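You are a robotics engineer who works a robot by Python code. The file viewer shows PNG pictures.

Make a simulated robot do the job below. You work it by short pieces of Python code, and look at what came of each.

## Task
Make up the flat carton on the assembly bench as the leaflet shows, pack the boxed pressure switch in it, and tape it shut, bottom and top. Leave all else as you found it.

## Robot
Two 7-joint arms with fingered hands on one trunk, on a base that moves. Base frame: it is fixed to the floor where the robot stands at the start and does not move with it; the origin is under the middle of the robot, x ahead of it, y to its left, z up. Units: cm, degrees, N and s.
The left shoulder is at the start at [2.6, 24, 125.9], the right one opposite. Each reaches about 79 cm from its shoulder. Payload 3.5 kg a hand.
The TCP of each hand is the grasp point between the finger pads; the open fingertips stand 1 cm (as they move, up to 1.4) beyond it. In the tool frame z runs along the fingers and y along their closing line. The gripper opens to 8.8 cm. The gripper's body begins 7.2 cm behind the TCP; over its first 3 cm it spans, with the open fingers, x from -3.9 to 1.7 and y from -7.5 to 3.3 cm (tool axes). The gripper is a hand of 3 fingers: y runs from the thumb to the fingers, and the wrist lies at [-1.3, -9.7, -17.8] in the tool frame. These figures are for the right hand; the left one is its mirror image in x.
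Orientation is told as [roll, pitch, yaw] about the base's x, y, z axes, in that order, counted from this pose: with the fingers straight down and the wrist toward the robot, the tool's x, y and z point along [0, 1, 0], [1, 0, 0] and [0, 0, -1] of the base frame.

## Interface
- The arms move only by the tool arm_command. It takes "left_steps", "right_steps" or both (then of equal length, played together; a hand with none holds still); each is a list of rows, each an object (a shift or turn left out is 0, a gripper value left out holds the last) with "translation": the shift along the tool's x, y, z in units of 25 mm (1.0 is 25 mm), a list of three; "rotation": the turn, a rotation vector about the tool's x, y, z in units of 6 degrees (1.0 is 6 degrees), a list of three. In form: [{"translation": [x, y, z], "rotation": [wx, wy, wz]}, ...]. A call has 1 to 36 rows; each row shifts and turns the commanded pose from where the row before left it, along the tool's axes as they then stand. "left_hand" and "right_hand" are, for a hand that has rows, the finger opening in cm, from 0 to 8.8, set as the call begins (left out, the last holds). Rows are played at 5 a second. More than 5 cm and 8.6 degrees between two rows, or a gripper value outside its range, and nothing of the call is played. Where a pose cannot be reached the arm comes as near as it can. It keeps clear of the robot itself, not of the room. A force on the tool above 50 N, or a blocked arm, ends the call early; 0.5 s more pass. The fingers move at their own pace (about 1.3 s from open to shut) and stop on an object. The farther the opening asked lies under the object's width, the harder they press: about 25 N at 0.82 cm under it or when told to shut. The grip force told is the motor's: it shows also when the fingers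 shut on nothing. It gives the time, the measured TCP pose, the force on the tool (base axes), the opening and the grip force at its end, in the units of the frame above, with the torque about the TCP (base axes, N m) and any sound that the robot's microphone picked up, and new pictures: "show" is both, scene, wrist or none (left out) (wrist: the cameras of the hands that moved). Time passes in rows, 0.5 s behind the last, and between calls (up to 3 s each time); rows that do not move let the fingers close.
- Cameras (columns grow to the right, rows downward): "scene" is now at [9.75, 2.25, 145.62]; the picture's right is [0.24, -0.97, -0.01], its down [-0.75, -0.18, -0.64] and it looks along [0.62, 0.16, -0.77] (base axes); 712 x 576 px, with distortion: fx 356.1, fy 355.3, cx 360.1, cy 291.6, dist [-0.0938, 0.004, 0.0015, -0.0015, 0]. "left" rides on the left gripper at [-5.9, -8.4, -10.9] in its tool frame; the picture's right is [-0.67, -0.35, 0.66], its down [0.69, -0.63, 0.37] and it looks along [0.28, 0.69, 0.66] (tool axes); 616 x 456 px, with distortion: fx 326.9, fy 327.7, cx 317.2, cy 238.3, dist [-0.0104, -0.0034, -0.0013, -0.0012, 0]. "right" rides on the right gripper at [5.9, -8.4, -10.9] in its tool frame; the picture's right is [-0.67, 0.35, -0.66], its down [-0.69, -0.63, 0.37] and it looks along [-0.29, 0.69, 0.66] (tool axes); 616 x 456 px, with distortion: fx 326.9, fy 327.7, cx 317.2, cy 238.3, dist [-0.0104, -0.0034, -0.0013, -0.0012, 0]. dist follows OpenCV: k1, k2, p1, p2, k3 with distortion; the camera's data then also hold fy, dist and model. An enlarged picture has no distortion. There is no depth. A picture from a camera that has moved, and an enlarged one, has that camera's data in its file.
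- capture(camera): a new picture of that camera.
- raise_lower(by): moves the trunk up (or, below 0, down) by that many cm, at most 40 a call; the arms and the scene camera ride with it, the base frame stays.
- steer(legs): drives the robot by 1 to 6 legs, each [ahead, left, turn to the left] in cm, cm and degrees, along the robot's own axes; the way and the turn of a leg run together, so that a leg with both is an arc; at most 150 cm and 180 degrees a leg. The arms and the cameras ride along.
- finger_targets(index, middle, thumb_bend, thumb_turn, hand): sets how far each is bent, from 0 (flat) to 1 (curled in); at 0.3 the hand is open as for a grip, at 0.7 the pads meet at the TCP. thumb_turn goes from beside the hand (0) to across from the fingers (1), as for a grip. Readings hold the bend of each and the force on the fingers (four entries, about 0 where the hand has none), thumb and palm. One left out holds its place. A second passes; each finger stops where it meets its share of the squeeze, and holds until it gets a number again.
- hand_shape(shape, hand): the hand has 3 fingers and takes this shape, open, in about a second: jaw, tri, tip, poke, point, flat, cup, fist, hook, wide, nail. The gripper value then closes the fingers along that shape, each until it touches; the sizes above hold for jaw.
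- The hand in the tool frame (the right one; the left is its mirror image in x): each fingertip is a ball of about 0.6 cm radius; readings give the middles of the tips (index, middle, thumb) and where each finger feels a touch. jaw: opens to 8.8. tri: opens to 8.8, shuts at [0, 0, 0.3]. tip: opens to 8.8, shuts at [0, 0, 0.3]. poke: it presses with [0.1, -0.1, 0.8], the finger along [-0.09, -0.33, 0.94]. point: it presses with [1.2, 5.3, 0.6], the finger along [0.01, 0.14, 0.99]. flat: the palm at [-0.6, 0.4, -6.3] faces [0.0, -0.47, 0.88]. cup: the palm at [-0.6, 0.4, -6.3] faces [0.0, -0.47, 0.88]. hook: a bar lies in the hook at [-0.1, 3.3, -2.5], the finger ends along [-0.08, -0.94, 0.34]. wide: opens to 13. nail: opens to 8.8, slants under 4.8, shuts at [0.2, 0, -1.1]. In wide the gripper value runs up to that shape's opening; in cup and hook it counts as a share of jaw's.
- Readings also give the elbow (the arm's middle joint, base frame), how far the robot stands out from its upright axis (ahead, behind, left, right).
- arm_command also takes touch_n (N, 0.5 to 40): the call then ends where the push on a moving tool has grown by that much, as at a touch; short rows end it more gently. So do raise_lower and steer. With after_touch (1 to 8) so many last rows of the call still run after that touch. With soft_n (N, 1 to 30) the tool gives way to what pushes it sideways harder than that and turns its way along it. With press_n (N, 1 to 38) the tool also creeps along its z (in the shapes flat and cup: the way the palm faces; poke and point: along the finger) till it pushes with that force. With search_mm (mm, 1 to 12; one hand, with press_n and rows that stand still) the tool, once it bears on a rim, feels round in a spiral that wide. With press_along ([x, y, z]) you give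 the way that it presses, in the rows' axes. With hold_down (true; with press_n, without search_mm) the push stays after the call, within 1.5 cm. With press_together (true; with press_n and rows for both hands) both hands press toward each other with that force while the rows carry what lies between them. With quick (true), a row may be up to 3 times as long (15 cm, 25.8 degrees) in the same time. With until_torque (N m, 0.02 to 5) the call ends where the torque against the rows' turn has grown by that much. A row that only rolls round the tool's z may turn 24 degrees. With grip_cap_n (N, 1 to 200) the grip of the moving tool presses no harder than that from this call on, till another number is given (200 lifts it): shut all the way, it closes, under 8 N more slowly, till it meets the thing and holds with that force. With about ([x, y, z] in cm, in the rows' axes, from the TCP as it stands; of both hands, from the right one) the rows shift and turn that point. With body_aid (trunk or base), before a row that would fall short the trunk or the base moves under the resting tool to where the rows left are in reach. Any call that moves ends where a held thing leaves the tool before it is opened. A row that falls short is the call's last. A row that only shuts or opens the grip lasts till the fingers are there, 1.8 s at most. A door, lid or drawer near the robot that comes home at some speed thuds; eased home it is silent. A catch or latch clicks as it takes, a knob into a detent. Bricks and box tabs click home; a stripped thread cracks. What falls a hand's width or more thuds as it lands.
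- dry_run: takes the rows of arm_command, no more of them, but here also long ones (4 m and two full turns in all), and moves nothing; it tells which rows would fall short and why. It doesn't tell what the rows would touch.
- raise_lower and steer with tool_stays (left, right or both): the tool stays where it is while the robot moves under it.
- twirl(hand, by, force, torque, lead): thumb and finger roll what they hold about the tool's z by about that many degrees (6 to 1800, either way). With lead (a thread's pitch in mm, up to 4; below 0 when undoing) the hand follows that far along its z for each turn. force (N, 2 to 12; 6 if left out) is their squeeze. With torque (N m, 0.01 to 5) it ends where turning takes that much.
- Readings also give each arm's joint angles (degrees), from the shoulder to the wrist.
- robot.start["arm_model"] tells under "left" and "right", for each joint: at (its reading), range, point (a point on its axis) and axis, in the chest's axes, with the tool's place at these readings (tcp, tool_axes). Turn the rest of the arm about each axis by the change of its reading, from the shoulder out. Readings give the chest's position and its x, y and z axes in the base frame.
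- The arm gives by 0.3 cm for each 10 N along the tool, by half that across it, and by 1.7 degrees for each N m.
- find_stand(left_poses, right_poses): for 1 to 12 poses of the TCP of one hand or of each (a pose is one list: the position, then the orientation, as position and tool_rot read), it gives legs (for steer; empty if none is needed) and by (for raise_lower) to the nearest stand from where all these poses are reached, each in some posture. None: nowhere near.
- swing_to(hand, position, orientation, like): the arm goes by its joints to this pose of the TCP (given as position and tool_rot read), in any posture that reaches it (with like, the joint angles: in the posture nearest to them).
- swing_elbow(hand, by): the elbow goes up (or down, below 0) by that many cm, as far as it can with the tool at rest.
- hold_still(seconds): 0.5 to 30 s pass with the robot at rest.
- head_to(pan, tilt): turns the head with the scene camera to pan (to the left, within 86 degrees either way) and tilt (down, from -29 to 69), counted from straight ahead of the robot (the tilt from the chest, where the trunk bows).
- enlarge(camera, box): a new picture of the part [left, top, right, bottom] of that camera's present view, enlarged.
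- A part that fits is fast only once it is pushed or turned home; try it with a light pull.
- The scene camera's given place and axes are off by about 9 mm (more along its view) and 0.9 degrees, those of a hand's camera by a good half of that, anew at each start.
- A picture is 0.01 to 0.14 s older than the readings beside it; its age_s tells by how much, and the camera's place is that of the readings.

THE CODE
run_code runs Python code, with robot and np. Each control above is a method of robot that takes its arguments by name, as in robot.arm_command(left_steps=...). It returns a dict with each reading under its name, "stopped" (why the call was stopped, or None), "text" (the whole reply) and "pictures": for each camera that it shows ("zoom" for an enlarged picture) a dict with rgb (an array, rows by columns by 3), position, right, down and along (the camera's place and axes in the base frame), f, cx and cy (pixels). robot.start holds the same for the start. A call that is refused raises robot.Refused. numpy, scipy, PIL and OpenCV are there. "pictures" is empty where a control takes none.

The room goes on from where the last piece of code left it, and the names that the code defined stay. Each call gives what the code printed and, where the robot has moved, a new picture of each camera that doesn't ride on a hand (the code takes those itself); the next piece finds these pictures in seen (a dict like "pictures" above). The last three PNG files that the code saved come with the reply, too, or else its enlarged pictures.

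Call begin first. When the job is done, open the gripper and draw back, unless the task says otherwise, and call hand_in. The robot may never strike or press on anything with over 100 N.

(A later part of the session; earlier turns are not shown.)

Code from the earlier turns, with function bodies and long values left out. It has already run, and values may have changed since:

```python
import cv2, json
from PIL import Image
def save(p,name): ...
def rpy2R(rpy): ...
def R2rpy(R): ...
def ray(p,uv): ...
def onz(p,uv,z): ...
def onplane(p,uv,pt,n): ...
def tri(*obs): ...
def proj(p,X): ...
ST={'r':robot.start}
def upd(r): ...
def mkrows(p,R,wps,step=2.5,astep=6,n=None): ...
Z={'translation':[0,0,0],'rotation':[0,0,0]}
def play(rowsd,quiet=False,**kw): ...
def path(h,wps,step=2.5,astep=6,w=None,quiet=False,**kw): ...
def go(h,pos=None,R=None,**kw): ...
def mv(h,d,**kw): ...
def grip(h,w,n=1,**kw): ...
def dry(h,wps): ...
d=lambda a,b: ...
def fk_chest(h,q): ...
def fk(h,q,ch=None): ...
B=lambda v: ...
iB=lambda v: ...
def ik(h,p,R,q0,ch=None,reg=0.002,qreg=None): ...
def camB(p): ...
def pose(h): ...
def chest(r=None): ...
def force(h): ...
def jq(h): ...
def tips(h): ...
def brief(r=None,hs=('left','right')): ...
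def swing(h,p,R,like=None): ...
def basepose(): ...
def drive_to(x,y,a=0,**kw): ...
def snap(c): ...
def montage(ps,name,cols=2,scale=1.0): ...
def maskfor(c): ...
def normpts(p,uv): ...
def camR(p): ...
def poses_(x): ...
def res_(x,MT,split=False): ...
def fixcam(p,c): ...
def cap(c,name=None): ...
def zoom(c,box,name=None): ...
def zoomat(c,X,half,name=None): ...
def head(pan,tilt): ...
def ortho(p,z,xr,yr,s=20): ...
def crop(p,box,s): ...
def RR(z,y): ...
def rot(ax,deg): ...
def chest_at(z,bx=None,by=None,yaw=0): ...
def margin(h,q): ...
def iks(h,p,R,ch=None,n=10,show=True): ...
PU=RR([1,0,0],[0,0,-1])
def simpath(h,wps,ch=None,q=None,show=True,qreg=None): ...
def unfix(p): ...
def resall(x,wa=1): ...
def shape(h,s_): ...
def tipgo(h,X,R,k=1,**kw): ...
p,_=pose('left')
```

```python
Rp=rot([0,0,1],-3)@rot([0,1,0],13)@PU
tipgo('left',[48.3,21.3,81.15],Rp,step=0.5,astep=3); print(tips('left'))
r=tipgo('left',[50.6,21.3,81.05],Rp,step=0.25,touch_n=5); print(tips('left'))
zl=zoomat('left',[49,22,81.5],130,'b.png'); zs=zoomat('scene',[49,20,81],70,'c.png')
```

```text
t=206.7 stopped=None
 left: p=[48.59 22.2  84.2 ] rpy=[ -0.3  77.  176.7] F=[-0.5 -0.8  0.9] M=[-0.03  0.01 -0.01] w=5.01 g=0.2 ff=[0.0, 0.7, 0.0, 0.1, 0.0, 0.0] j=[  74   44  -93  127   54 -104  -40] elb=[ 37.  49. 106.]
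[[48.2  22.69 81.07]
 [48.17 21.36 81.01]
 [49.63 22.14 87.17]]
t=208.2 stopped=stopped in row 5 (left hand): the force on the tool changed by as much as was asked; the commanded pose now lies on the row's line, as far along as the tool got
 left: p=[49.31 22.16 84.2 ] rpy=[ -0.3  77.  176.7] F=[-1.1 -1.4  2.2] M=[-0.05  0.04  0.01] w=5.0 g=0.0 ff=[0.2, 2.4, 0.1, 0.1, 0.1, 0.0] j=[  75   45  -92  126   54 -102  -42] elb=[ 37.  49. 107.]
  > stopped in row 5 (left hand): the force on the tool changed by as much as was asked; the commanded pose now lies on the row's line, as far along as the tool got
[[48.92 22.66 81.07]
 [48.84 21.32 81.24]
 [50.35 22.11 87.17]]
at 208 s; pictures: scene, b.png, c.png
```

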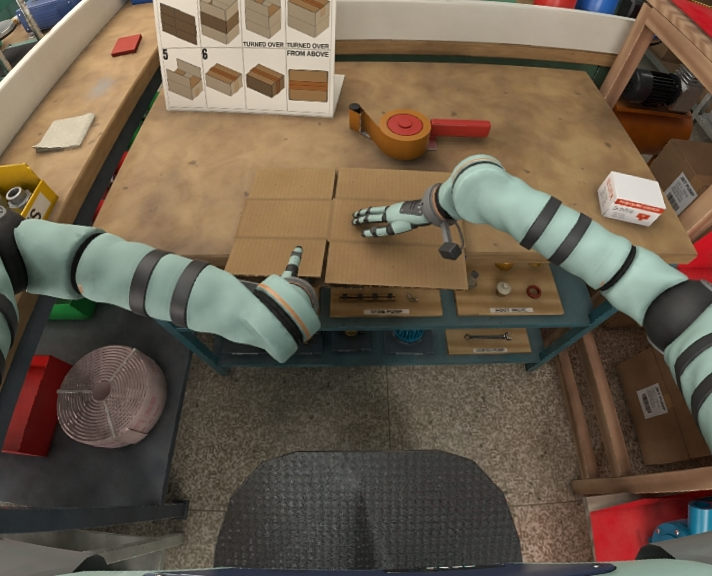

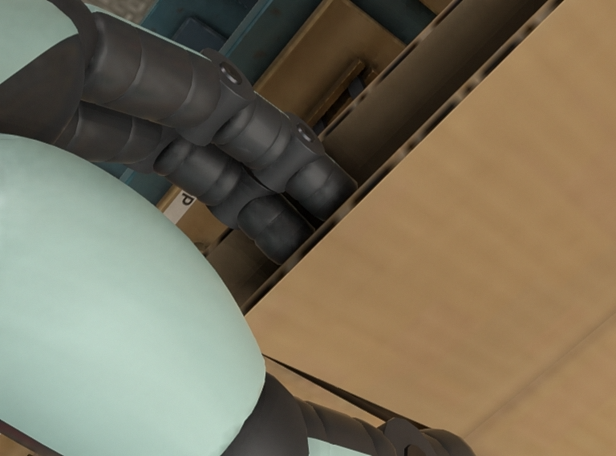

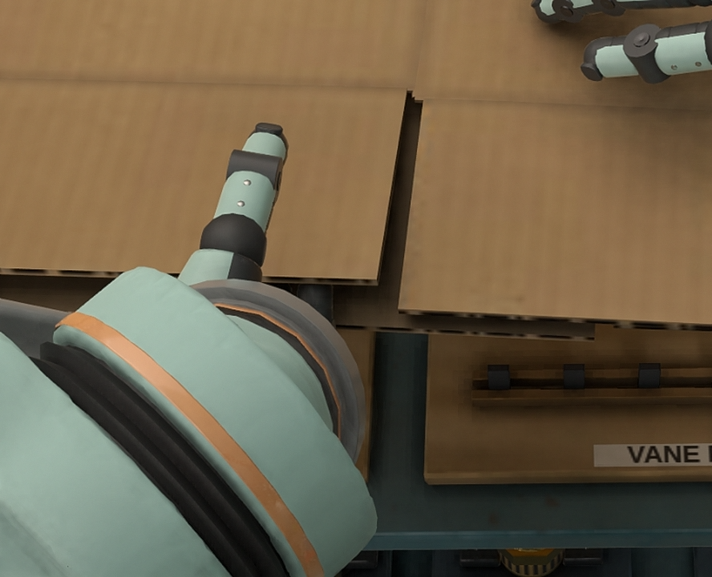

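```python
r=mv('left',[0,0,0.3],step=0.15)
r=mv('left',[1.6,-0.08,0],step=0.2,touch_n=6); print(tips('left'))
zl=zoomat('left',[49,22,81.5],130,'b.png')
```

```text
t=209.1 stopped=None
 left: p=[49.39 22.25 84.34] rpy=[ -0.6  76.9 176.4] F=[-0.4  0.8  1.3] M=[ 0.    0.06 -0.01] w=5.09 g=0.1 ff=[0.5, 1.0, 0.0, 0.0, 0.0, 0.1] j=[  75   45  -92  126   54 -102  -42] elb=[ 37.  49. 106.]
t=210.7 stopped=stopped in row 5 (left hand): the force on the tool changed by as much as was asked; the commanded pose now lies on the row's line, as far along as the tool got
 left: p=[49.68 22.23 84.4 ] rpy=[ -0.8  76.5 176.1] F=[-1.8 -0.   1.1] M=[ 0.01  0.07 -0.03] w=5.05 g=0.0 ff=[0.2, 2.8, 0.0, 0.1, 0.1, 0.1] j=[  75   45  -92  126   54 -101  -43] elb=[ 37.  49. 107.]
  > stopped in row 5 (left hand): the force on the tool changed by as much as was asked; the commanded pose now lies on the row's line, as far along as the tool got
[[49.27 22.74 81.28]
 [49.15 21.4  81.35]
 [50.75 22.16 87.36]]
at 211 s; pictures: scene, b.png
```

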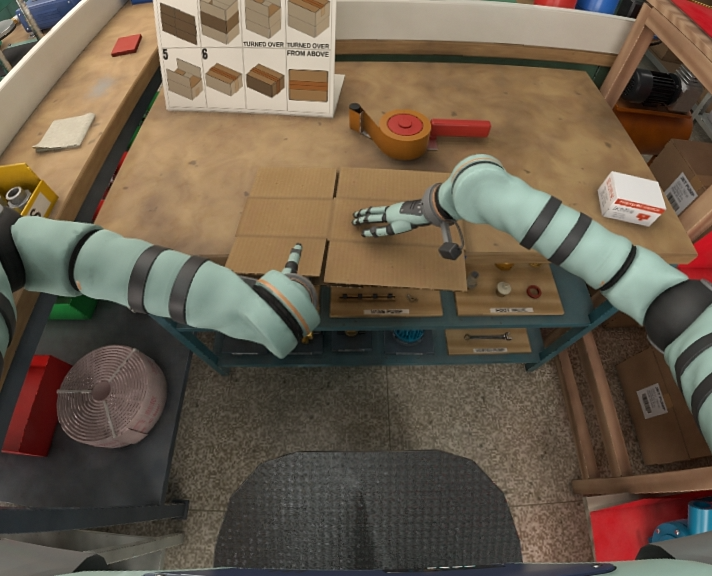

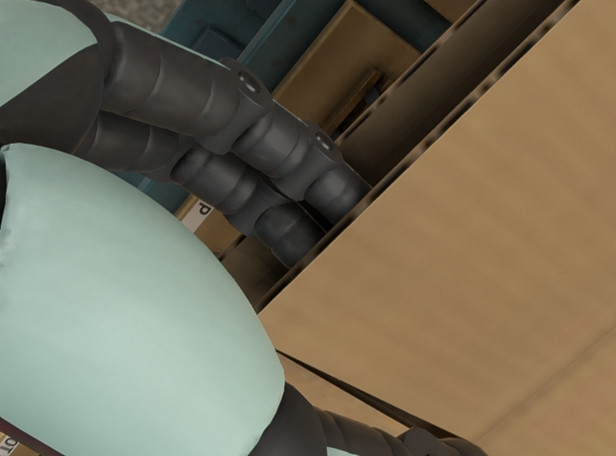

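```python
t=np.array(ST['r']['left_fingertips'][1]); Rp2=rot([0,0,1],-4.5)@rot([0,1,0],20)@PU
r=path('left',[(np.array([49.4,21.4,82.8])-Rp@t,Rp,5),(np.array([50.1,21.3,84.4])-Rp2@t,Rp2,5),(None,None,5),(np.array([49.6,21.3,82.0])-Rp2@t,Rp2,6)]); print(tips('left'))
zl=zoomat('left',[49,22,81.5],150,'a.png')
r=tipgo('left',[51.3,21.2,81.6],Rp2,step=0.25,touch_n=6); print(tips('left'))
zl=zoomat('left',[49,22,81.5],150,'b.png')
```

```text
t=215.4 stopped=None
 left: p=[50.58 22.08 85.  ] rpy=[  0.1  70.4 175.5] F=[-0.8  0.2 -0.2] M=[-0.05  0.    0.  ] w=4.99 g=0.0 ff=[0.3, 0.0, 0.0, 0.0, 0.0, 0.0] j=[ 78  47 -89 124  63 -95 -51] elb=[ 38.  49. 109.]
[[49.95 22.69 82.11]
 [49.7  21.28 82.02]
 [51.95 21.97 87.83]]
t=217.3 stopped=None
 left: p=[52.18 22.   84.7 ] rpy=[  0.1  69.7 175.8] F=[-0.8  0.3  0.6] M=[-0.01  0.07 -0.02] w=5.04 g=0.0 ff=[0.1, 1.9, 0.0, 0.0, 0.0, 0.0] j=[ 78  46 -89 120  63 -92 -54] elb=[ 38.  49. 108.]
[[51.41 22.56 81.74]
 [51.28 21.19 81.73]
 [53.59 21.89 87.51]]
at 217 s; pictures: scene, a.png, b.png
```

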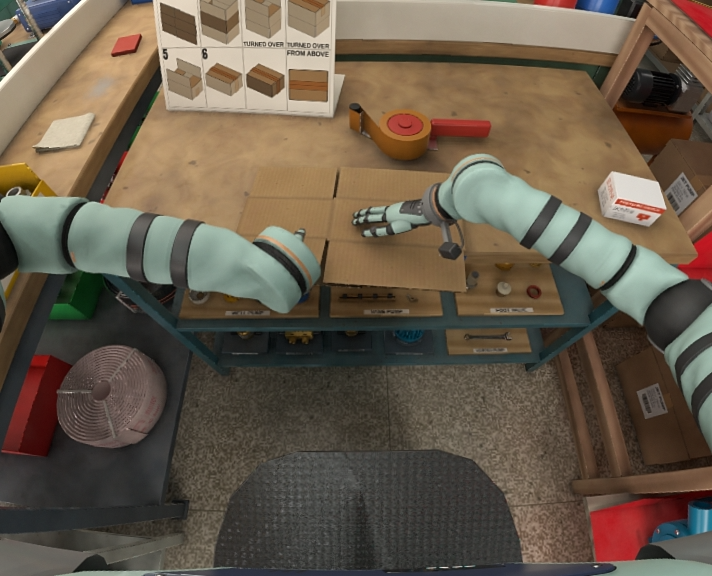

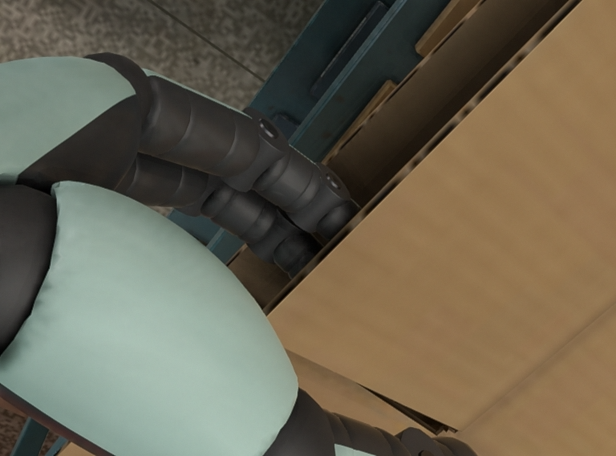

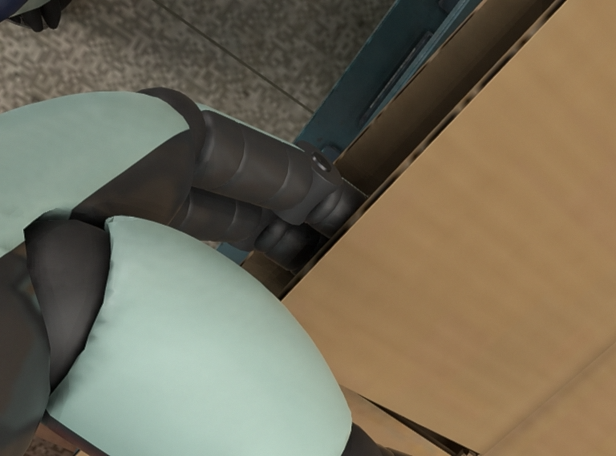

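```python
Xt=np.array([51.3,21.2,81.9])
for w_,yy in ((3.6,2.4),(2.2,1.7),(1.0,1.1)):
    t=np.array([0.9,yy,0.33]); r=path('left',[(Xt-Rp2@t,Rp2,3)],w=w_); print(tips('left'))
r=path('left',[(Xt-Rp2@np.array([0.9,0.75,0.33]),Rp2,3)],w=0,grip_cap_n=15); print(tips('left'))
zl=zoomat('left',[50,22,82.5],170,'a.png')
```

```text
t=218.6 stopped=None
 left: p=[51.96 22.15 84.26] rpy=[  0.1  70.3 175.8] F=[-0.  -0.7 -0.2] M=[-0.02 -0.02 -0.02] w=3.36 g=0.0 ff=[0.1, 1.0, 0.1, 0.0, 0.0, 0.0] j=[ 77  46 -89 121  61 -92 -54] elb=[ 38.  50. 108.]
[[51.44 22.68 81.76]
 [51.33 21.34 81.87]
 [52.87 22.03 86.22]]
t=220.4 stopped=None
 left: p=[51.59 21.94 83.47] rpy=[  0.1  70.  175.5] F=[-0.1  0.7  1.4] M=[ 0.02  0.11 -0.02] w=2.15 g=0.1 ff=[0.3, 2.8, 0.0, 0.0, 0.0, 0.0] j=[ 77  46 -90 120  61 -92 -53] elb=[ 38.  49. 108.]
[[51.46 22.42 81.59]
 [51.34 20.99 81.73]
 [52.52 21.84 85.1 ]]
t=221.4 stopped=None
 left: p=[51.59 22.13 83.03] rpy=[  0.1  70.  175.8] F=[ 0.6  0.2 -0.6] M=[-0.01  0.03 -0.04] w=1.4 g=16.1 ff=[7.0, 3.4, 0.0, 0.1, 8.1, 0.0] j=[ 76  46 -90 120  60 -92 -53] elb=[ 37.  49. 108.]
[[51.41 22.54 82.11]
 [51.25 21.34 82.11]
 [51.58 22.32 83.24]]
t=222.3 stopped=None
 left: p=[51.25 22.09 82.87] rpy=[  0.   70.  175.5] F=[0.5 0.5 1.6] M=[-0.01  0.04 -0.04] w=0.8 g=14.5 ff=[6.6, 7.2, 0.1, 0.0, 10.6, 0.1] j=[ 76  46 -90 120  59 -92 -53] elb=[ 37.  49. 107.]
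[[51.16 22.63 82.08]
 [51.05 21.17 82.12]
 [51.4  22.17 83.1 ]]
at 222 s; pictures: scene, a.png
```

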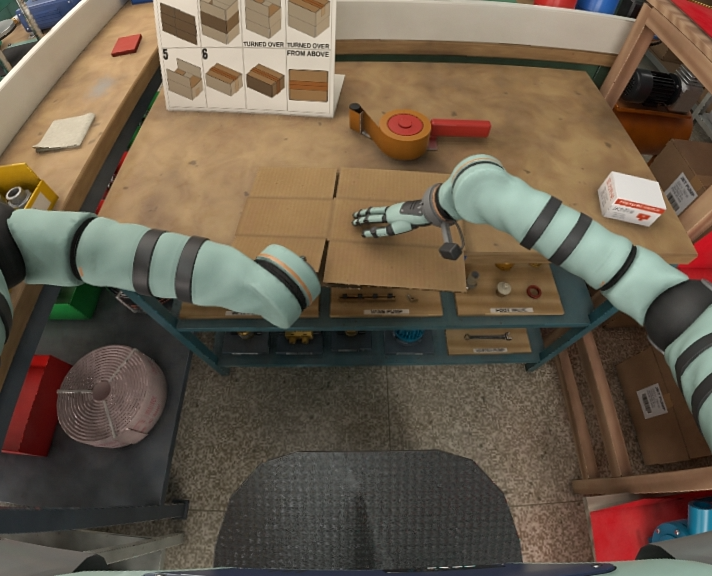

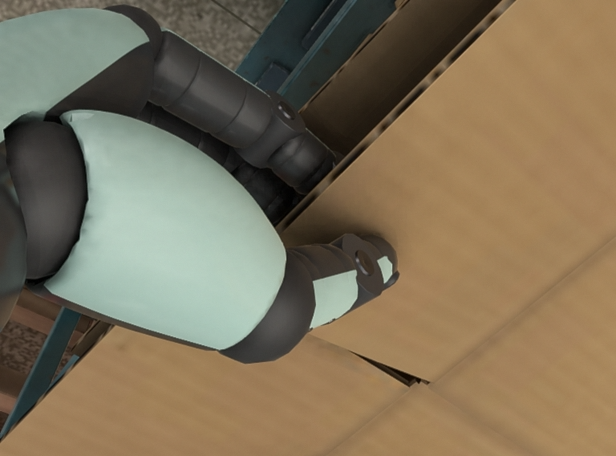

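```python
mv('right',[0,0,4],quiet=True)
shape('right','jaw')
go('right',[42,0,88],rpy2R([0,-15,50]),quiet=True)
def arc(p,R,c,ax,deg,n):
    return [(np.array(c)+rot(ax,deg*i/n)@(p-np.array(c)),rot(ax,deg*i/n)@R,1) for i in range(1,n+1)]
def padir(deg): return np.array([np.cos(np.radians(deg)),np.sin(np.radians(deg)),0])
p,R=pose('left'); AXC=padir(-4.5); CF_=np.array([57.3,34.4,80.3])
r=path('left',arc(p,R,CF_,AXC,-18,10)); upd(robot.hold_still(seconds=1)); brief()
cap('right','a.png'); cap('left','b.png');
```

```text
t=229.6 stopped=None
 left: p=[51.38 23.36 86.62] rpy=[  43.5   63.5 -144.5] F=[ 0.2  0.3 -1. ] M=[0.02 0.03 0.  ] w=0.67 g=14.7 ff=[6.5, 4.6, 0.0, 0.0, 10.5, 0.1] j=[ 72  59 -83 128  52 -70 -59] elb=[ 34.  55. 109.]
t=230.6 stopped=None
 left: p=[51.38 23.35 86.63] rpy=[  43.4   63.8 -144.4] F=[-0.2 -0.1 -0.8] M=[ 0.07  0.03 -0.03] w=0.67 g=14.8 ff=[5.7, 5.7, 0.0, 0.0, 10.6, 0.1] j=[ 72  59 -83 128  52 -70 -59] elb=[ 34.  55. 109.]
 right: p=[42.11 -0.03 88.04] rpy=[ -0.3 -14.9  50.6] F=[ 0.4 -0.1  0. ] M=[ 0.01 -0.    0.01] w=8.72 g=0.2 ff=[0.0, 0.0, 0.1, 0.0, 0.1, 0.0] j=[ 28  63 -36 138  61 -57  35] elb=[ 20. -37. 100.]
at 231 s; pictures: scene, a.png, b.png
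```

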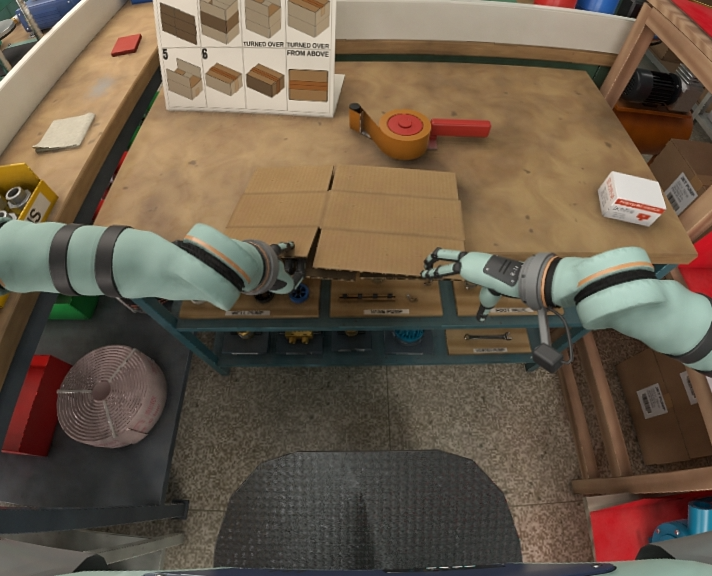

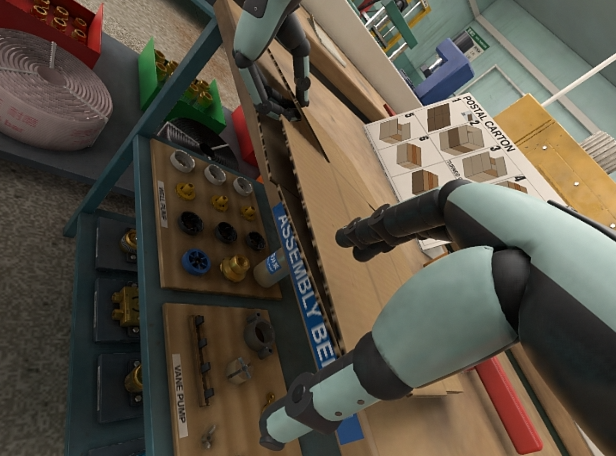

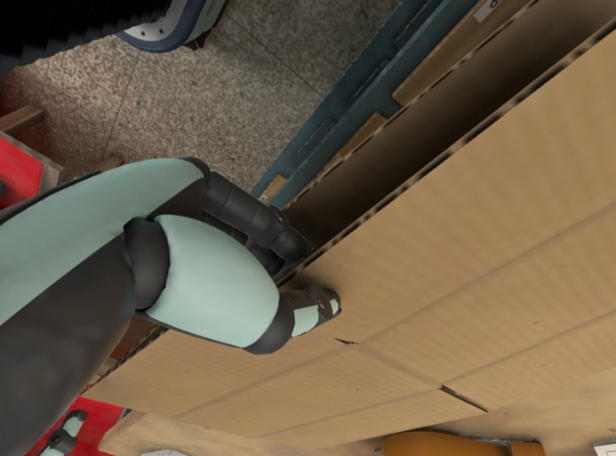

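```python
zr=zoom('right',[190,50,450,400],'a.png'); zs=zoom('scene',[215,150,475,310],'b.png')
print(zr['rgb'].shape)
```

```text
(456, 616, 3)
at 231 s; pictures: a.png, b.png
```

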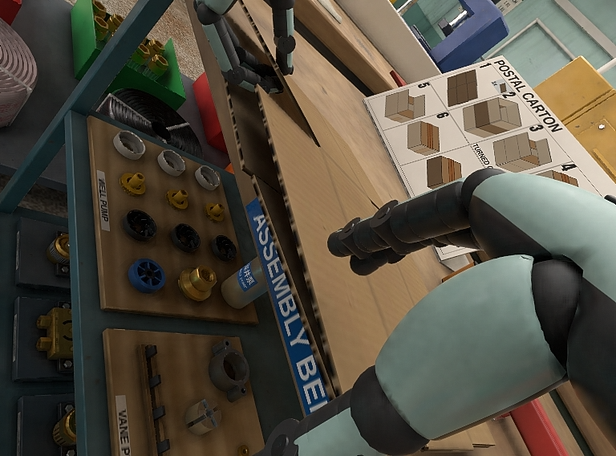

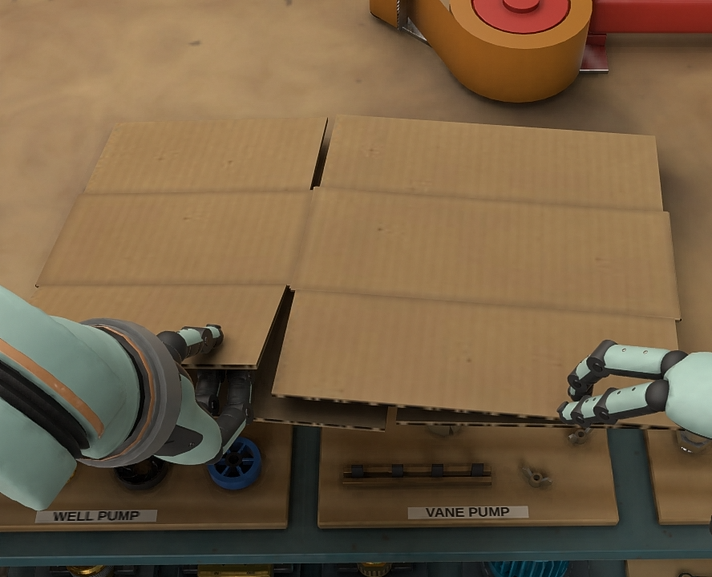

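```python
print('top long L corner',tri((zs,(272,393)),(zr,(257,88))))
print('bottom long R corner',tri((zs,(386,429)),(zr,(251,176))))
print('top crease near',tri((zs,(291,288)),(zr,(318,146))))
print('top crease far',tri((zs,(316,187)),(zr,(378,210))))
for z_ in (80.4,81,82): print(z_,'Lfold near',onz(zs,(37,286),z_),'far L',onz(zs,(113,123),z_),'Rfold near',onz(zs,(680,320),z_),'far R',onz(zs,(656,136),z_))
zr2=zoom('right',[235,95,345,280],'a.png')
```

```text
top long L corner (array([48.37, 20.09, 85.92]), [0.12, 0.12])
bottom long R corner (array([47.56, 13.49, 83.51]), [0.35, 0.35])
top crease near (array([56.56, 19.45, 85.09]), [0.01, 0.01])
top crease far (array([67.52, 17.86, 83.39]), [0.71, 0.71])
80.4 Lfold near [60.82 37.51 80.4 ] far L [76.71 34.39 80.4 ] Rfold near [57.29 -6.15 80.4 ] far R [74.72 -7.11 80.4 ]
81 Lfold near [60.32 37.23 81.  ] far L [76.03 34.14 81.  ] Rfold near [56.84 -5.92 81.  ] far R [74.06 -6.87 81.  ]
82 Lfold near [59.49 36.75 82.  ] far L [74.89 33.73 82.  ] Rfold near [56.08 -5.54 82.  ] far R [72.96 -6.47 82.  ]
at 231 s; pictures: a.png
```

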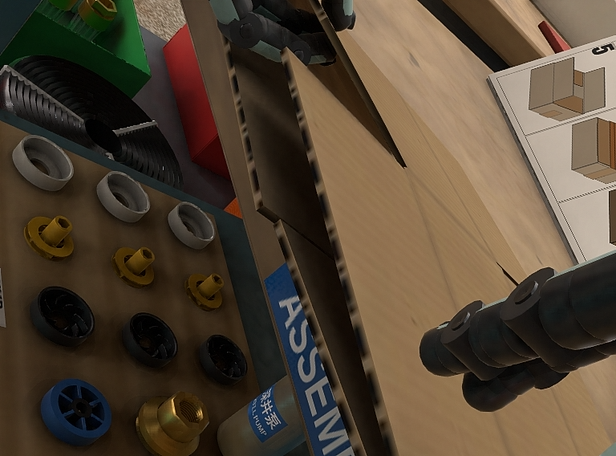

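```python
go('right',[40,-2,90],rpy2R([0,-15,25]),quiet=True)
shape('right','flat')
Rr=rot([0,0,1],20)@rpy2R([0,-14,0])
r=tipgo('right',[45.8,14.3,84.7],Rr,step=1.5); print(tips('right'))
zs=zoomat('scene',[48,15,84],70,'a.png'); cap('right','b.png'); cap('left','c.png');
```

```text
t=235.6 stopped=None
 right: p=[38.06 12.52 81.32] rpy=[ -0.1 -14.   20.2] F=[-0.1  0.5 -0.1] M=[-0.04 -0.03  0.02] w=0.0 g=0.0 ff=[0.0, 0.0, 0.1, 0.0, 0.1, 0.1] j=[ 11  12 -50 131   9 -96  61] elb=[ 12. -15.  84.]
[[44.61 15.86 85.  ]
 [46.13 14.5  84.96]
 [40.24 16.95 86.21]]
at 236 s; pictures: scene, a.png, b.png, c.png
```

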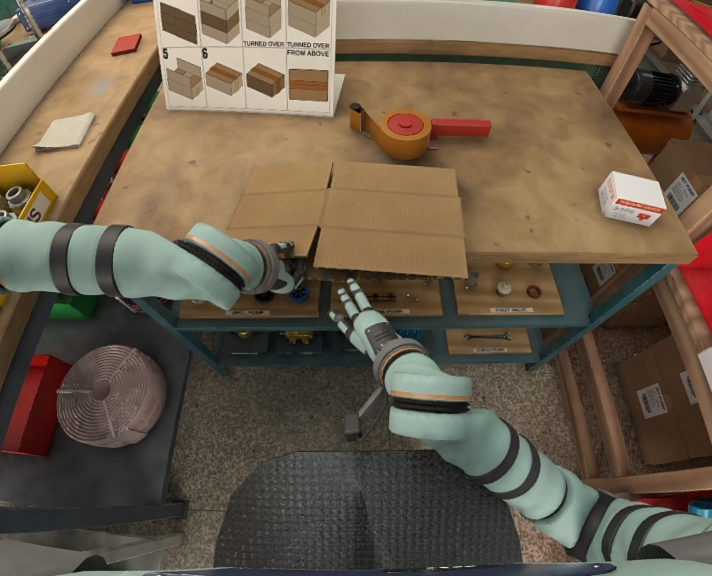

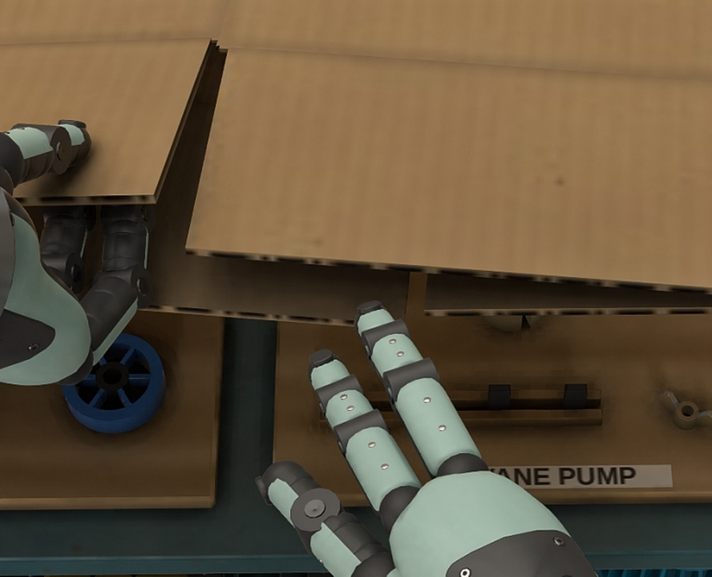

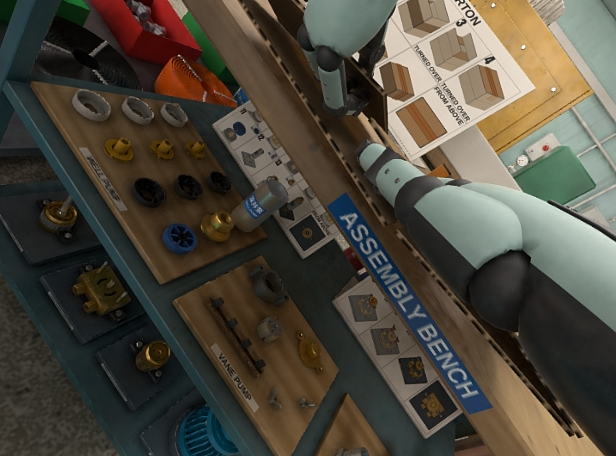

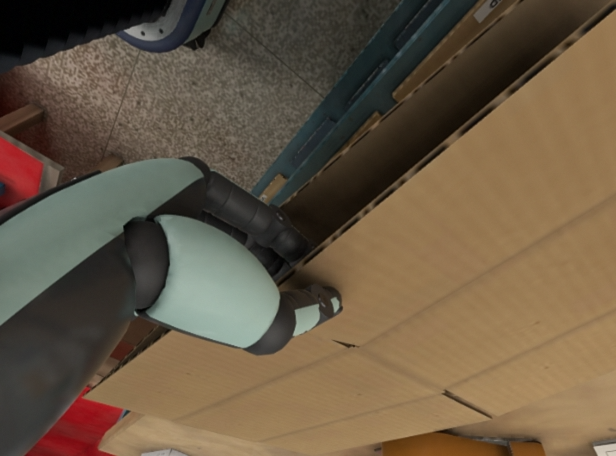

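```python
zr=zoom('right',[290,70,470,250],'a.png')
Rc=cap('right')
print(tri((zs,(187,250)),(Rc,(385,97))))
def raycurve(p,uv,q,zs_): return [(z_,onz(p,uv,z_),proj(q,onz(p,uv,z_))[0]) for z_ in zs_]
im=np.array(zr['rgb'],np.uint8).copy()
for uv,zz in (((300,319),(82,83,84)),((187,250),(85,86,87))):
    for z_,X,u in raycurve(zs,uv,zr,zz):
        print(z_,X,u); cv2.circle(im,tuple(int(t) for t in u),3,(0,255,0),-1); cv2.putText(im,str(z_),tuple(int(t) for t in u),0,0.5,(255,255,0),1)
Image.fromarray(im).save('a.png')
```

```text
(array([46.95, 19.99, 87.82]), [0.15, 0.15])
82 [48.1  16.94 82.  ] [224.5  309.84]
83 [47.5  16.87 83.  ] [247.18 293.74]
84 [46.91 16.8  84.  ] [271.94 276.17]
85 [48.83 20.25 85.  ] [248.4  146.89]
86 [48.17 20.1  86.  ] [273.96 125.09]
87 [47.52 19.96 87.  ] [302.07 101.09]
at 236 s; pictures: a.png
```

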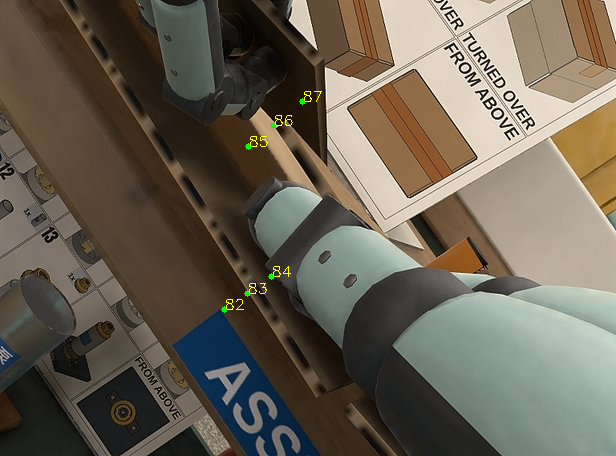

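```python
tipgo('right',[46.2,16.2,84.15],Rr,step=0.5,quiet=True); print(tips('right'))
r=tipgo('right',[48.3,16.3,84.05],Rr,step=0.3,touch_n=5); print(tips('right'))
zs=zoomat('scene',[48,15,84],70,'a.png')
r=tipgo('right',[48.7,16.3,82.3],Rr,step=0.3); print(tips('right'))
zs=zoomat('scene',[52,15,84],130,'b.png'); cap('right','c.png');
```

```text
[[44.5  17.63 84.31]
 [46.02 16.27 84.27]
 [40.13 18.72 85.52]]
t=238.8 stopped=None
 right: p=[40.21 14.22 80.24] rpy=[  0.3 -14.1  19.6] F=[-0.4  0.1  0.3] M=[-0.01 -0.01  0.01] w=0.0 g=0.1 ff=[0.0, 0.0, 0.0, 0.1, 0.0, 0.0] j=[ 14   9 -49 125   9 -93  61] elb=[ 13. -14.  83.]
[[46.79 17.47 83.94]
 [48.3  16.1  83.88]
 [42.43 18.6  85.16]]
t=240.5 stopped=None
 right: p=[40.54 14.31 78.8 ] rpy=[  0.1 -14.   20.1] F=[0.2 0.1 0.5] M=[ 0.05 -0.03  0.  ] w=0.0 g=0.1 ff=[0.0, 0.5, 0.0, 0.0, 0.0, 0.1] j=[ 15  11 -50 122   8 -90  62] elb=[ 14. -15.  84.]
[[47.09 17.63 82.49]
 [48.52 16.28 82.61]
 [42.72 18.72 83.71]]
at 240 s; pictures: scene, a.png, b.png, c.png
```

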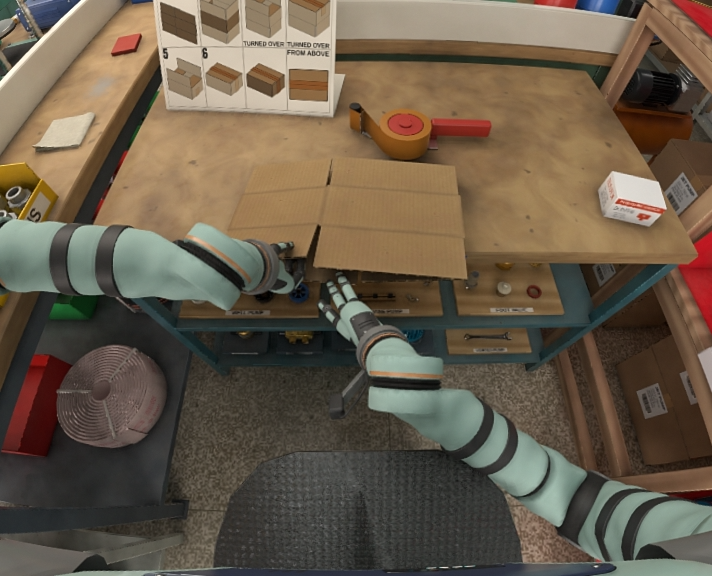

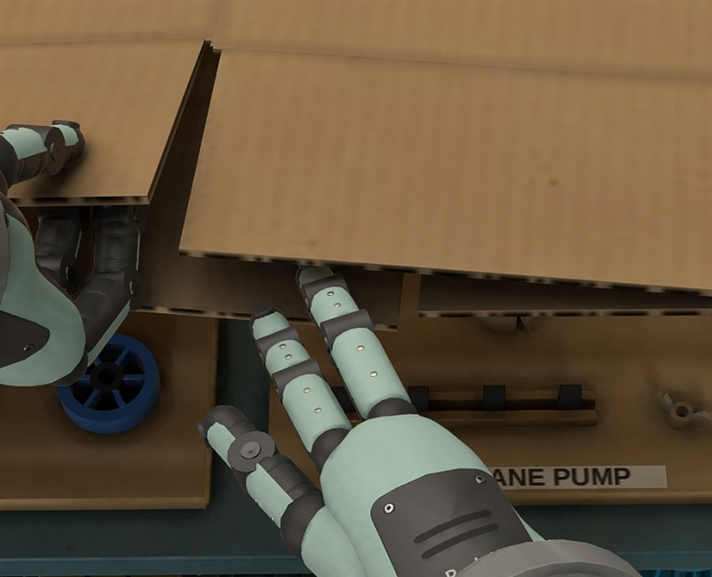

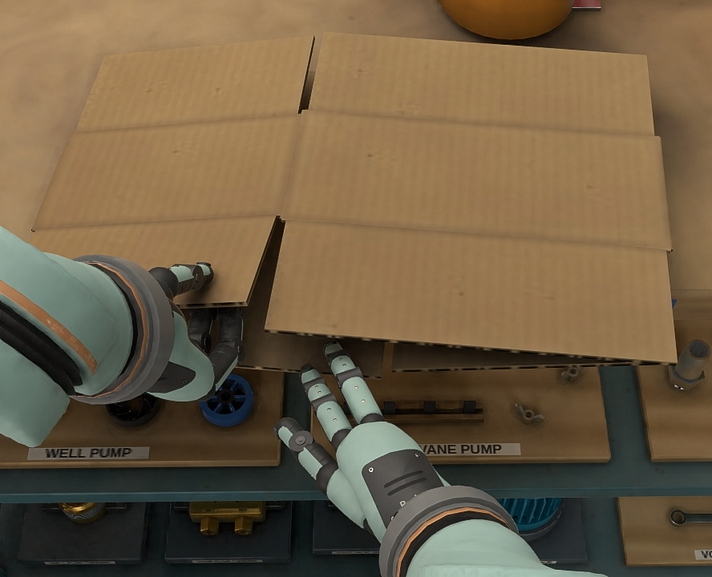

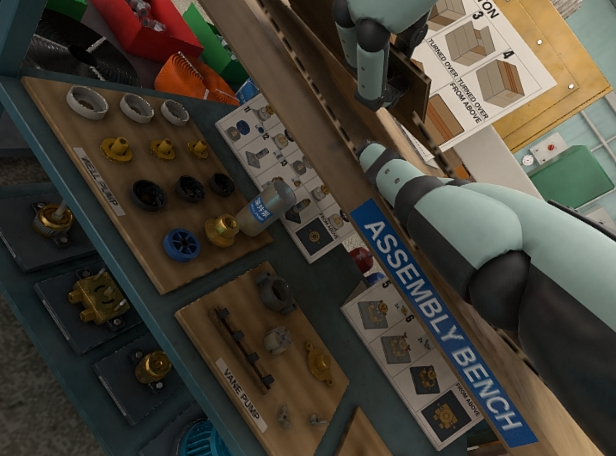

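```python
r=tipgo('right',[49.2,16.3,81.3],Rr,step=0.3); print(tips('right'))
p,R=pose('left'); AXC=padir(-5); CF_=np.array([58,36.3,80.3])
r=path('left',arc(p,R,CF_,AXC,-14,7)); upd(robot.hold_still(seconds=1)); brief()
zs=zoomat('scene',[55,15,84],140,'b.png'); cap('right','c.png');
```

```text
t=242.1 stopped=None
 right: p=[41.32 14.31 77.41] rpy=[  0.1 -14.   20.1] F=[ 0.  -0.8  0.8] M=[ 0.04 -0.08 -0.01] w=0.0 g=0.0 ff=[0.2, 0.4, 0.0, 0.1, 0.1, 0.0] j=[ 16  12 -50 119   7 -86  63] elb=[ 14. -15.  84.]
[[47.81 17.67 81.13]
 [49.36 16.3  81.13]
 [43.51 18.72 82.32]]
t=244.0 stopped=None
 left: p=[51.42 25.61 89.66] rpy=[  61.3   52.7 -129.2] F=[ 0.5 -0.6 -1.6] M=[ 0.1   0.03 -0.02] w=0.74 g=15.6 ff=[5.8, 7.3, 0.0, 0.1, 11.4, 0.0] j=[ 68  71 -78 131  49 -49 -65] elb=[ 30.  60. 111.]
t=245.0 stopped=None
 left: p=[51.52 25.52 89.72] rpy=[  61.2   52.7 -129.2] F=[-0.1 -0.8 -0.8] M=[0.07 0.04 0.01] w=0.74 g=15.3 ff=[5.7, 7.4, 0.1, 0.0, 11.4, 0.1] j=[ 68  71 -78 131  50 -49 -65] elb=[ 30.  60. 112.]
 right: p=[41.34 14.33 77.42] rpy=[  0.1 -14.1  20.2] F=[-0.3  0.2  0.3] M=[ 0.03 -0.06  0.06] w=0.0 g=0.0 ff=[0.1, 0.7, 0.1, 0.0, 0.1, 0.0] j=[ 16  12 -50 119   7 -86  63] elb=[ 14. -15.  84.]
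at 245 s; pictures: scene, b.png, c.png
```

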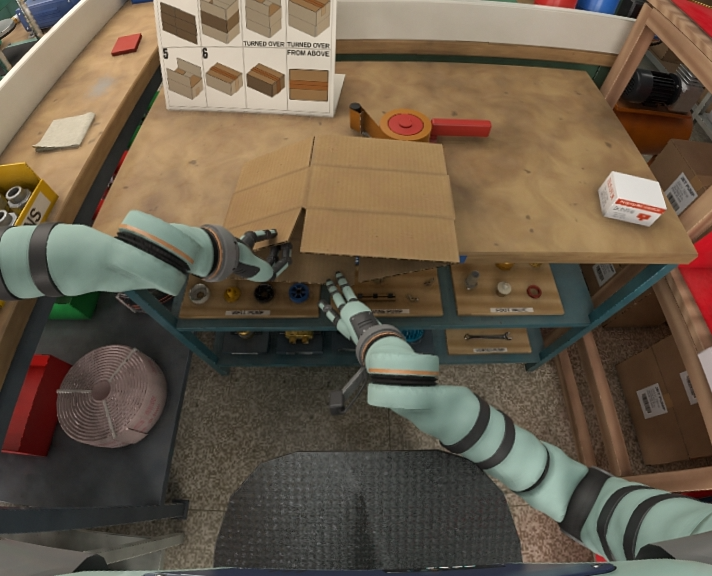

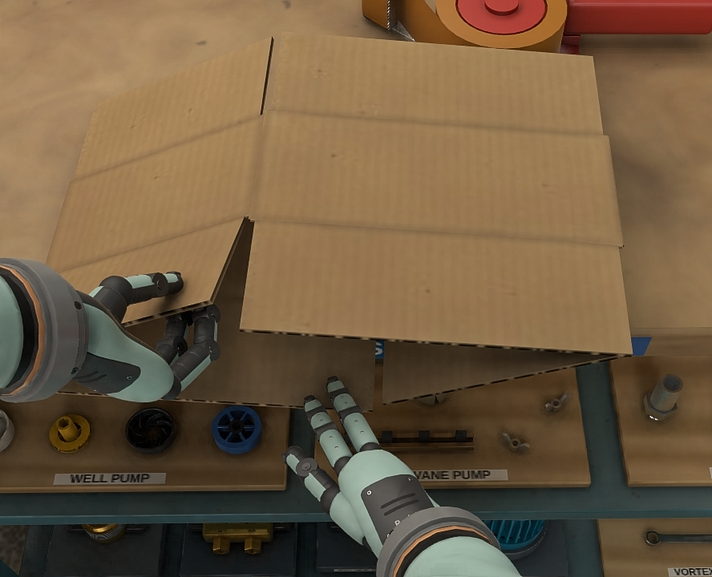

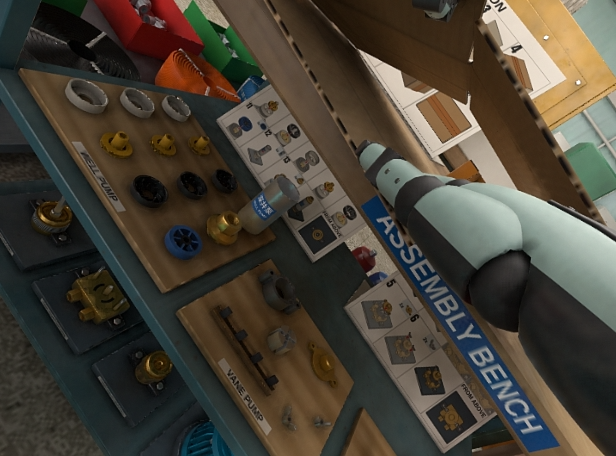

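```python
Rr=rot([0,0,1],8)@rpy2R([0,-10,0]); t=np.array(ST['r']['right_fingertips'][1])
r=path('right',[(np.array([50,17.5,82.6])-Rr@t,Rr,4),(np.array([57.5,20.5,82.4])-Rr@t,Rr,10)]); print(tips('right'))
r=mv('right',[0,0,-1.7],step=0.25,touch_n=3); print(tips('right'))
r=play({'right':[Z]*6},press_n=4,press_along=[0,0,1],hold_down=True); print(tips('right')); brief(hs=('left',))
zs=zoomat('scene',[58,18,84],140,'b.png'); cap('right','c.png');
```

```text
t=248.5 stopped=None
 right: p=[49.01 20.37 79.18] rpy=[-0.3 -9.7  7.8] F=[ 0.2 -0.5  0. ] M=[ 0.01 -0.02  0.01] w=0.0 g=0.1 ff=[0.2, 0.1, 0.0, 0.0, 0.1, 0.0] j=[  35   -1  -49   97   14 -101   82] elb=[24. -7. 87.]
[[56.25 22.43 82.38]
 [57.57 20.68 82.22]
 [52.45 24.29 83.78]]
t=250.5 stopped=stopped in row 7 (right hand): the force on the tool changed by as much as was asked; the commanded pose now lies on the row's line, as far along as the tool got
 right: p=[48.98 20.33 77.96] rpy=[ -0.2 -10.3   7.7] F=[ 1.  -1.1  1.3] M=[ 0.02 -0.16 -0.05] w=0.0 g=0.1 ff=[0.1, 2.0, 0.0, 0.0, 0.0, 0.0] j=[ 35   0 -50  96  12 -98  83] elb=[24. -7. 87.]
  > stopped in row 7 (right hand): the force on the tool changed by as much as was asked; the commanded pose now lies on the row's line, as far along as the tool got
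[[56.5  22.41 81.88]
 [57.54 20.46 81.33]
 [52.37 24.24 82.61]]
t=252.2 stopped=None
 right: p=[49.03 20.21 77.85] rpy=[ -0.3 -10.6   7.6] F=[ 0.8 -0.6  3.7] M=[ 0.06 -0.3  -0.13] w=0.0 g=0.0 ff=[0.2, 3.2, 0.0, 0.1, 0.0, 0.1] j=[ 35   0 -50  95  12 -97  83] elb=[24. -7. 87.]
[[56.34 22.3  81.4 ]
 [57.56 20.47 81.22]
 [52.41 24.11 82.51]]
t=252.2 stopped=None
 left: p=[51.39 25.47 89.73] rpy=[  61.3   52.7 -129.2] F=[-1.2  0.5 -2.1] M=[0.05 0.06 0.02] w=0.65 g=15.1 ff=[6.0, 6.2, 0.0, 0.0, 10.8, 0.0] j=[ 68  71 -78 131  49 -49 -65] elb=[ 30.  60. 111.]
at 252 s; pictures: scene, b.png, c.png
```

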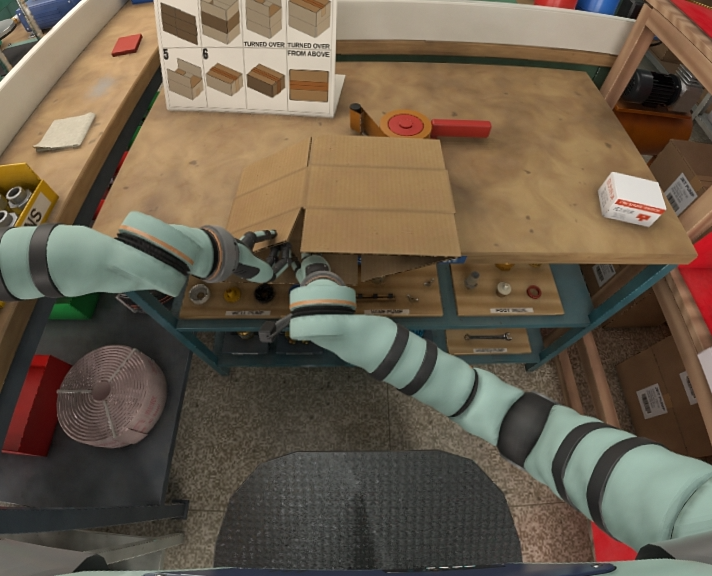

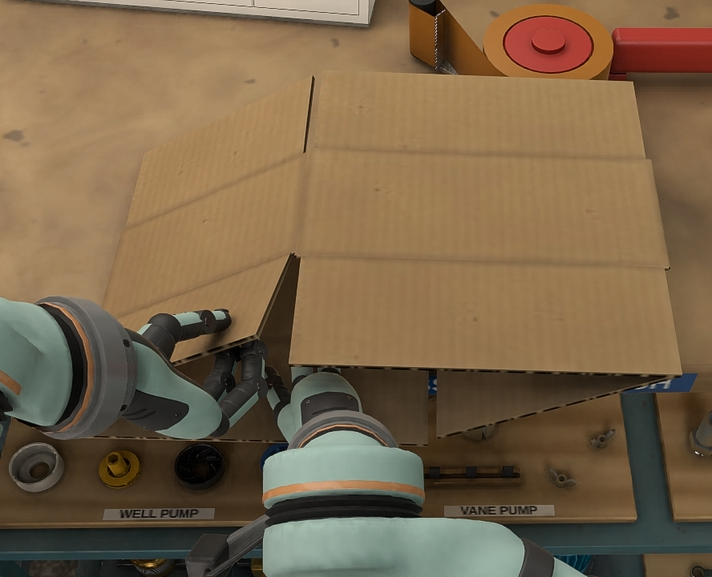

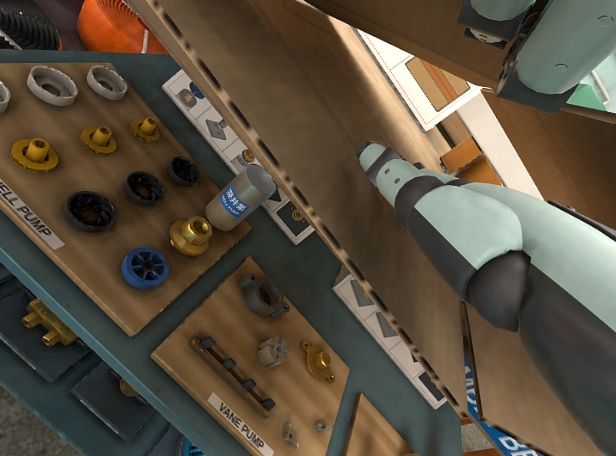

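```python
a=onz(zs,(428,445),80.3); b=onz(zs,(95,436),80.3); c=onz(zs,(143,152),80.7); d_=onz(zs,(126,230),80.7); print(a,b,c,d_)
ang=np.degrees(np.arctan2(-(b-a)[0],(b-a)[1])); print(ang)
AXC=padir(ang); CF_=a+padir(ang+90)*24.05; CF_[2]=80.2; print(CF_, CF_+AXC*27)
p,R=pose('left'); v=p-CF_; v-=AXC*(v@AXC); print('r',np.linalg.norm(v),'ang',np.degrees(np.arctan2(v[2],np.linalg.norm(v[:2]))))
r=path('left',arc(p,R,CF_,AXC,-27,12)); upd(robot.hold_still(seconds=1)); brief()
```

```text
[48.25 13.48 80.3 ] [49.27 36.33 80.3 ] [76.67 37.   80.7 ] [67.91 37.03 80.7 ]
-2.5613469898250205
[49.33 37.5  80.2 ] [76.3 36.3 80.2]
r 15.272140958460351 ang 38.60971129439097
t=255.2 stopped=None
 left: p=[51.69 31.09 94.17] rpy=[  79.3   29.3 -117.2] F=[-0.9 -0.8 -1.7] M=[-0.01  0.01 -0.07] w=0.79 g=15.1 ff=[5.9, 6.1, 0.0, 0.1, 10.4, 0.0] j=[ 63  89 -79 127  46   1 -78] elb=[ 22.  64. 116.]
t=256.2 stopped=None
 left: p=[51.7  31.11 94.18] rpy=[  79.3   29.4 -117.2] F=[-0.  -0.1 -2.4] M=[ 0.08 -0.01 -0.01] w=0.79 g=14.6 ff=[5.7, 6.1, 0.0, 0.0, 10.4, 0.0] j=[ 64  89 -79 127  46   1 -78] elb=[ 22.  64. 116.]
 right: p=[48.96 20.44 77.76] rpy=[ -0.4 -10.5   7.9] F=[-0.2 -0.2  2.4] M=[-0.02 -0.26  0.  ] w=0.0 g=0.0 ff=[0.4, 2.4, 0.0, 0.0, 0.0, 0.0] j=[ 35   0 -50  95  12 -97  83] elb=[23. -7. 87.]
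at 256 s; pictures: scene
```

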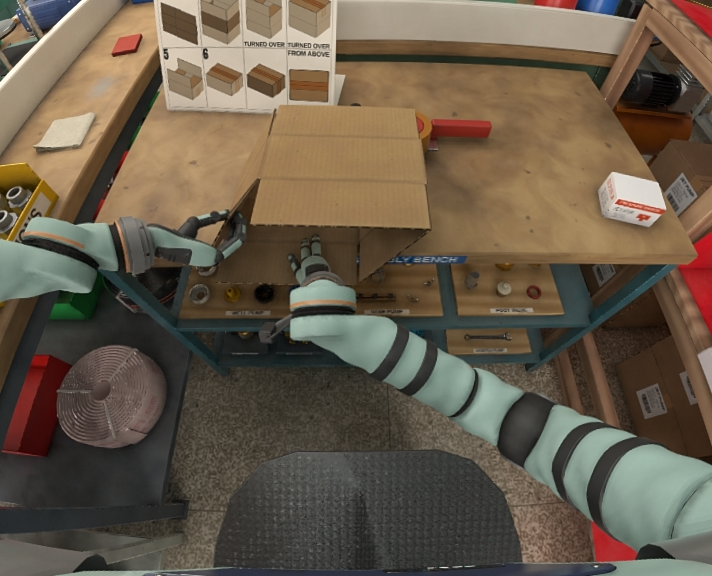

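```python
p,R=pose('left'); wp=arc(p,R,CF_,AXC,-40,16); simpath('left',wp[3::4])
r=path('left',wp); upd(robot.hold_still(seconds=1)); brief()
zs=zoomat('scene',[58,28,88],160,'b.png')
```

```text
[51.81 33.63 95.06] [ 57.  92. -76. 122.  32.  19. -70.] err 0.0 m 22 elb [ 21.  65. 116.]
   [51.93 36.26 95.49] [ 45.  92. -67. 116.  26.  34. -69.] err 0.0 m 28 elb [ 19.  65. 114.]
   [52.05 38.93 95.45] [ 34.  89. -58. 109.  21.  48. -68.] err 0.0 m 35 elb [ 18.  66. 112.]
   [52.17 41.55 94.95] [ 26.  84. -50. 101.  16.  61. -66.] err 0.0 m 43 elb [ 17.  66. 109.]
t=259.9 stopped=None
 left: p=[52.11 41.46 95.05] rpy=[  95.1   -7.6 -114.1] F=[ 0.6 -1.2 -2.7] M=[ 0.02 -0.01 -0.03] w=0.79 g=15.3 ff=[5.5, 6.0, 0.1, 0.1, 10.3, 0.1] j=[ 55  90 -88 104  28  70 -82] elb=[ 21.  65. 114.]
t=260.9 stopped=None
 left: p=[52.13 41.5  95.02] rpy=[  95.1   -7.6 -114. ] F=[ 0.7 -2.9 -2.4] M=[ 0.06 -0.03  0.01] w=0.79 g=15.2 ff=[5.7, 6.0, 0.1, 0.1, 10.3, 0.1] j=[ 55  90 -88 104  28  70 -82] elb=[ 21.  65. 114.]
 right: p=[48.96 20.43 77.68] rpy=[ -0.4 -10.6   8.1] F=[-0.6  1.5  4. ] M=[-0.03 -0.3   0.12] w=0.0 g=0.1 ff=[0.0, 3.7, 0.0, 0.1, 0.0, 0.0] j=[ 35   0 -50  96  12 -98  82] elb=[24. -8. 87.]
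at 261 s; pictures: scene, b.png
```

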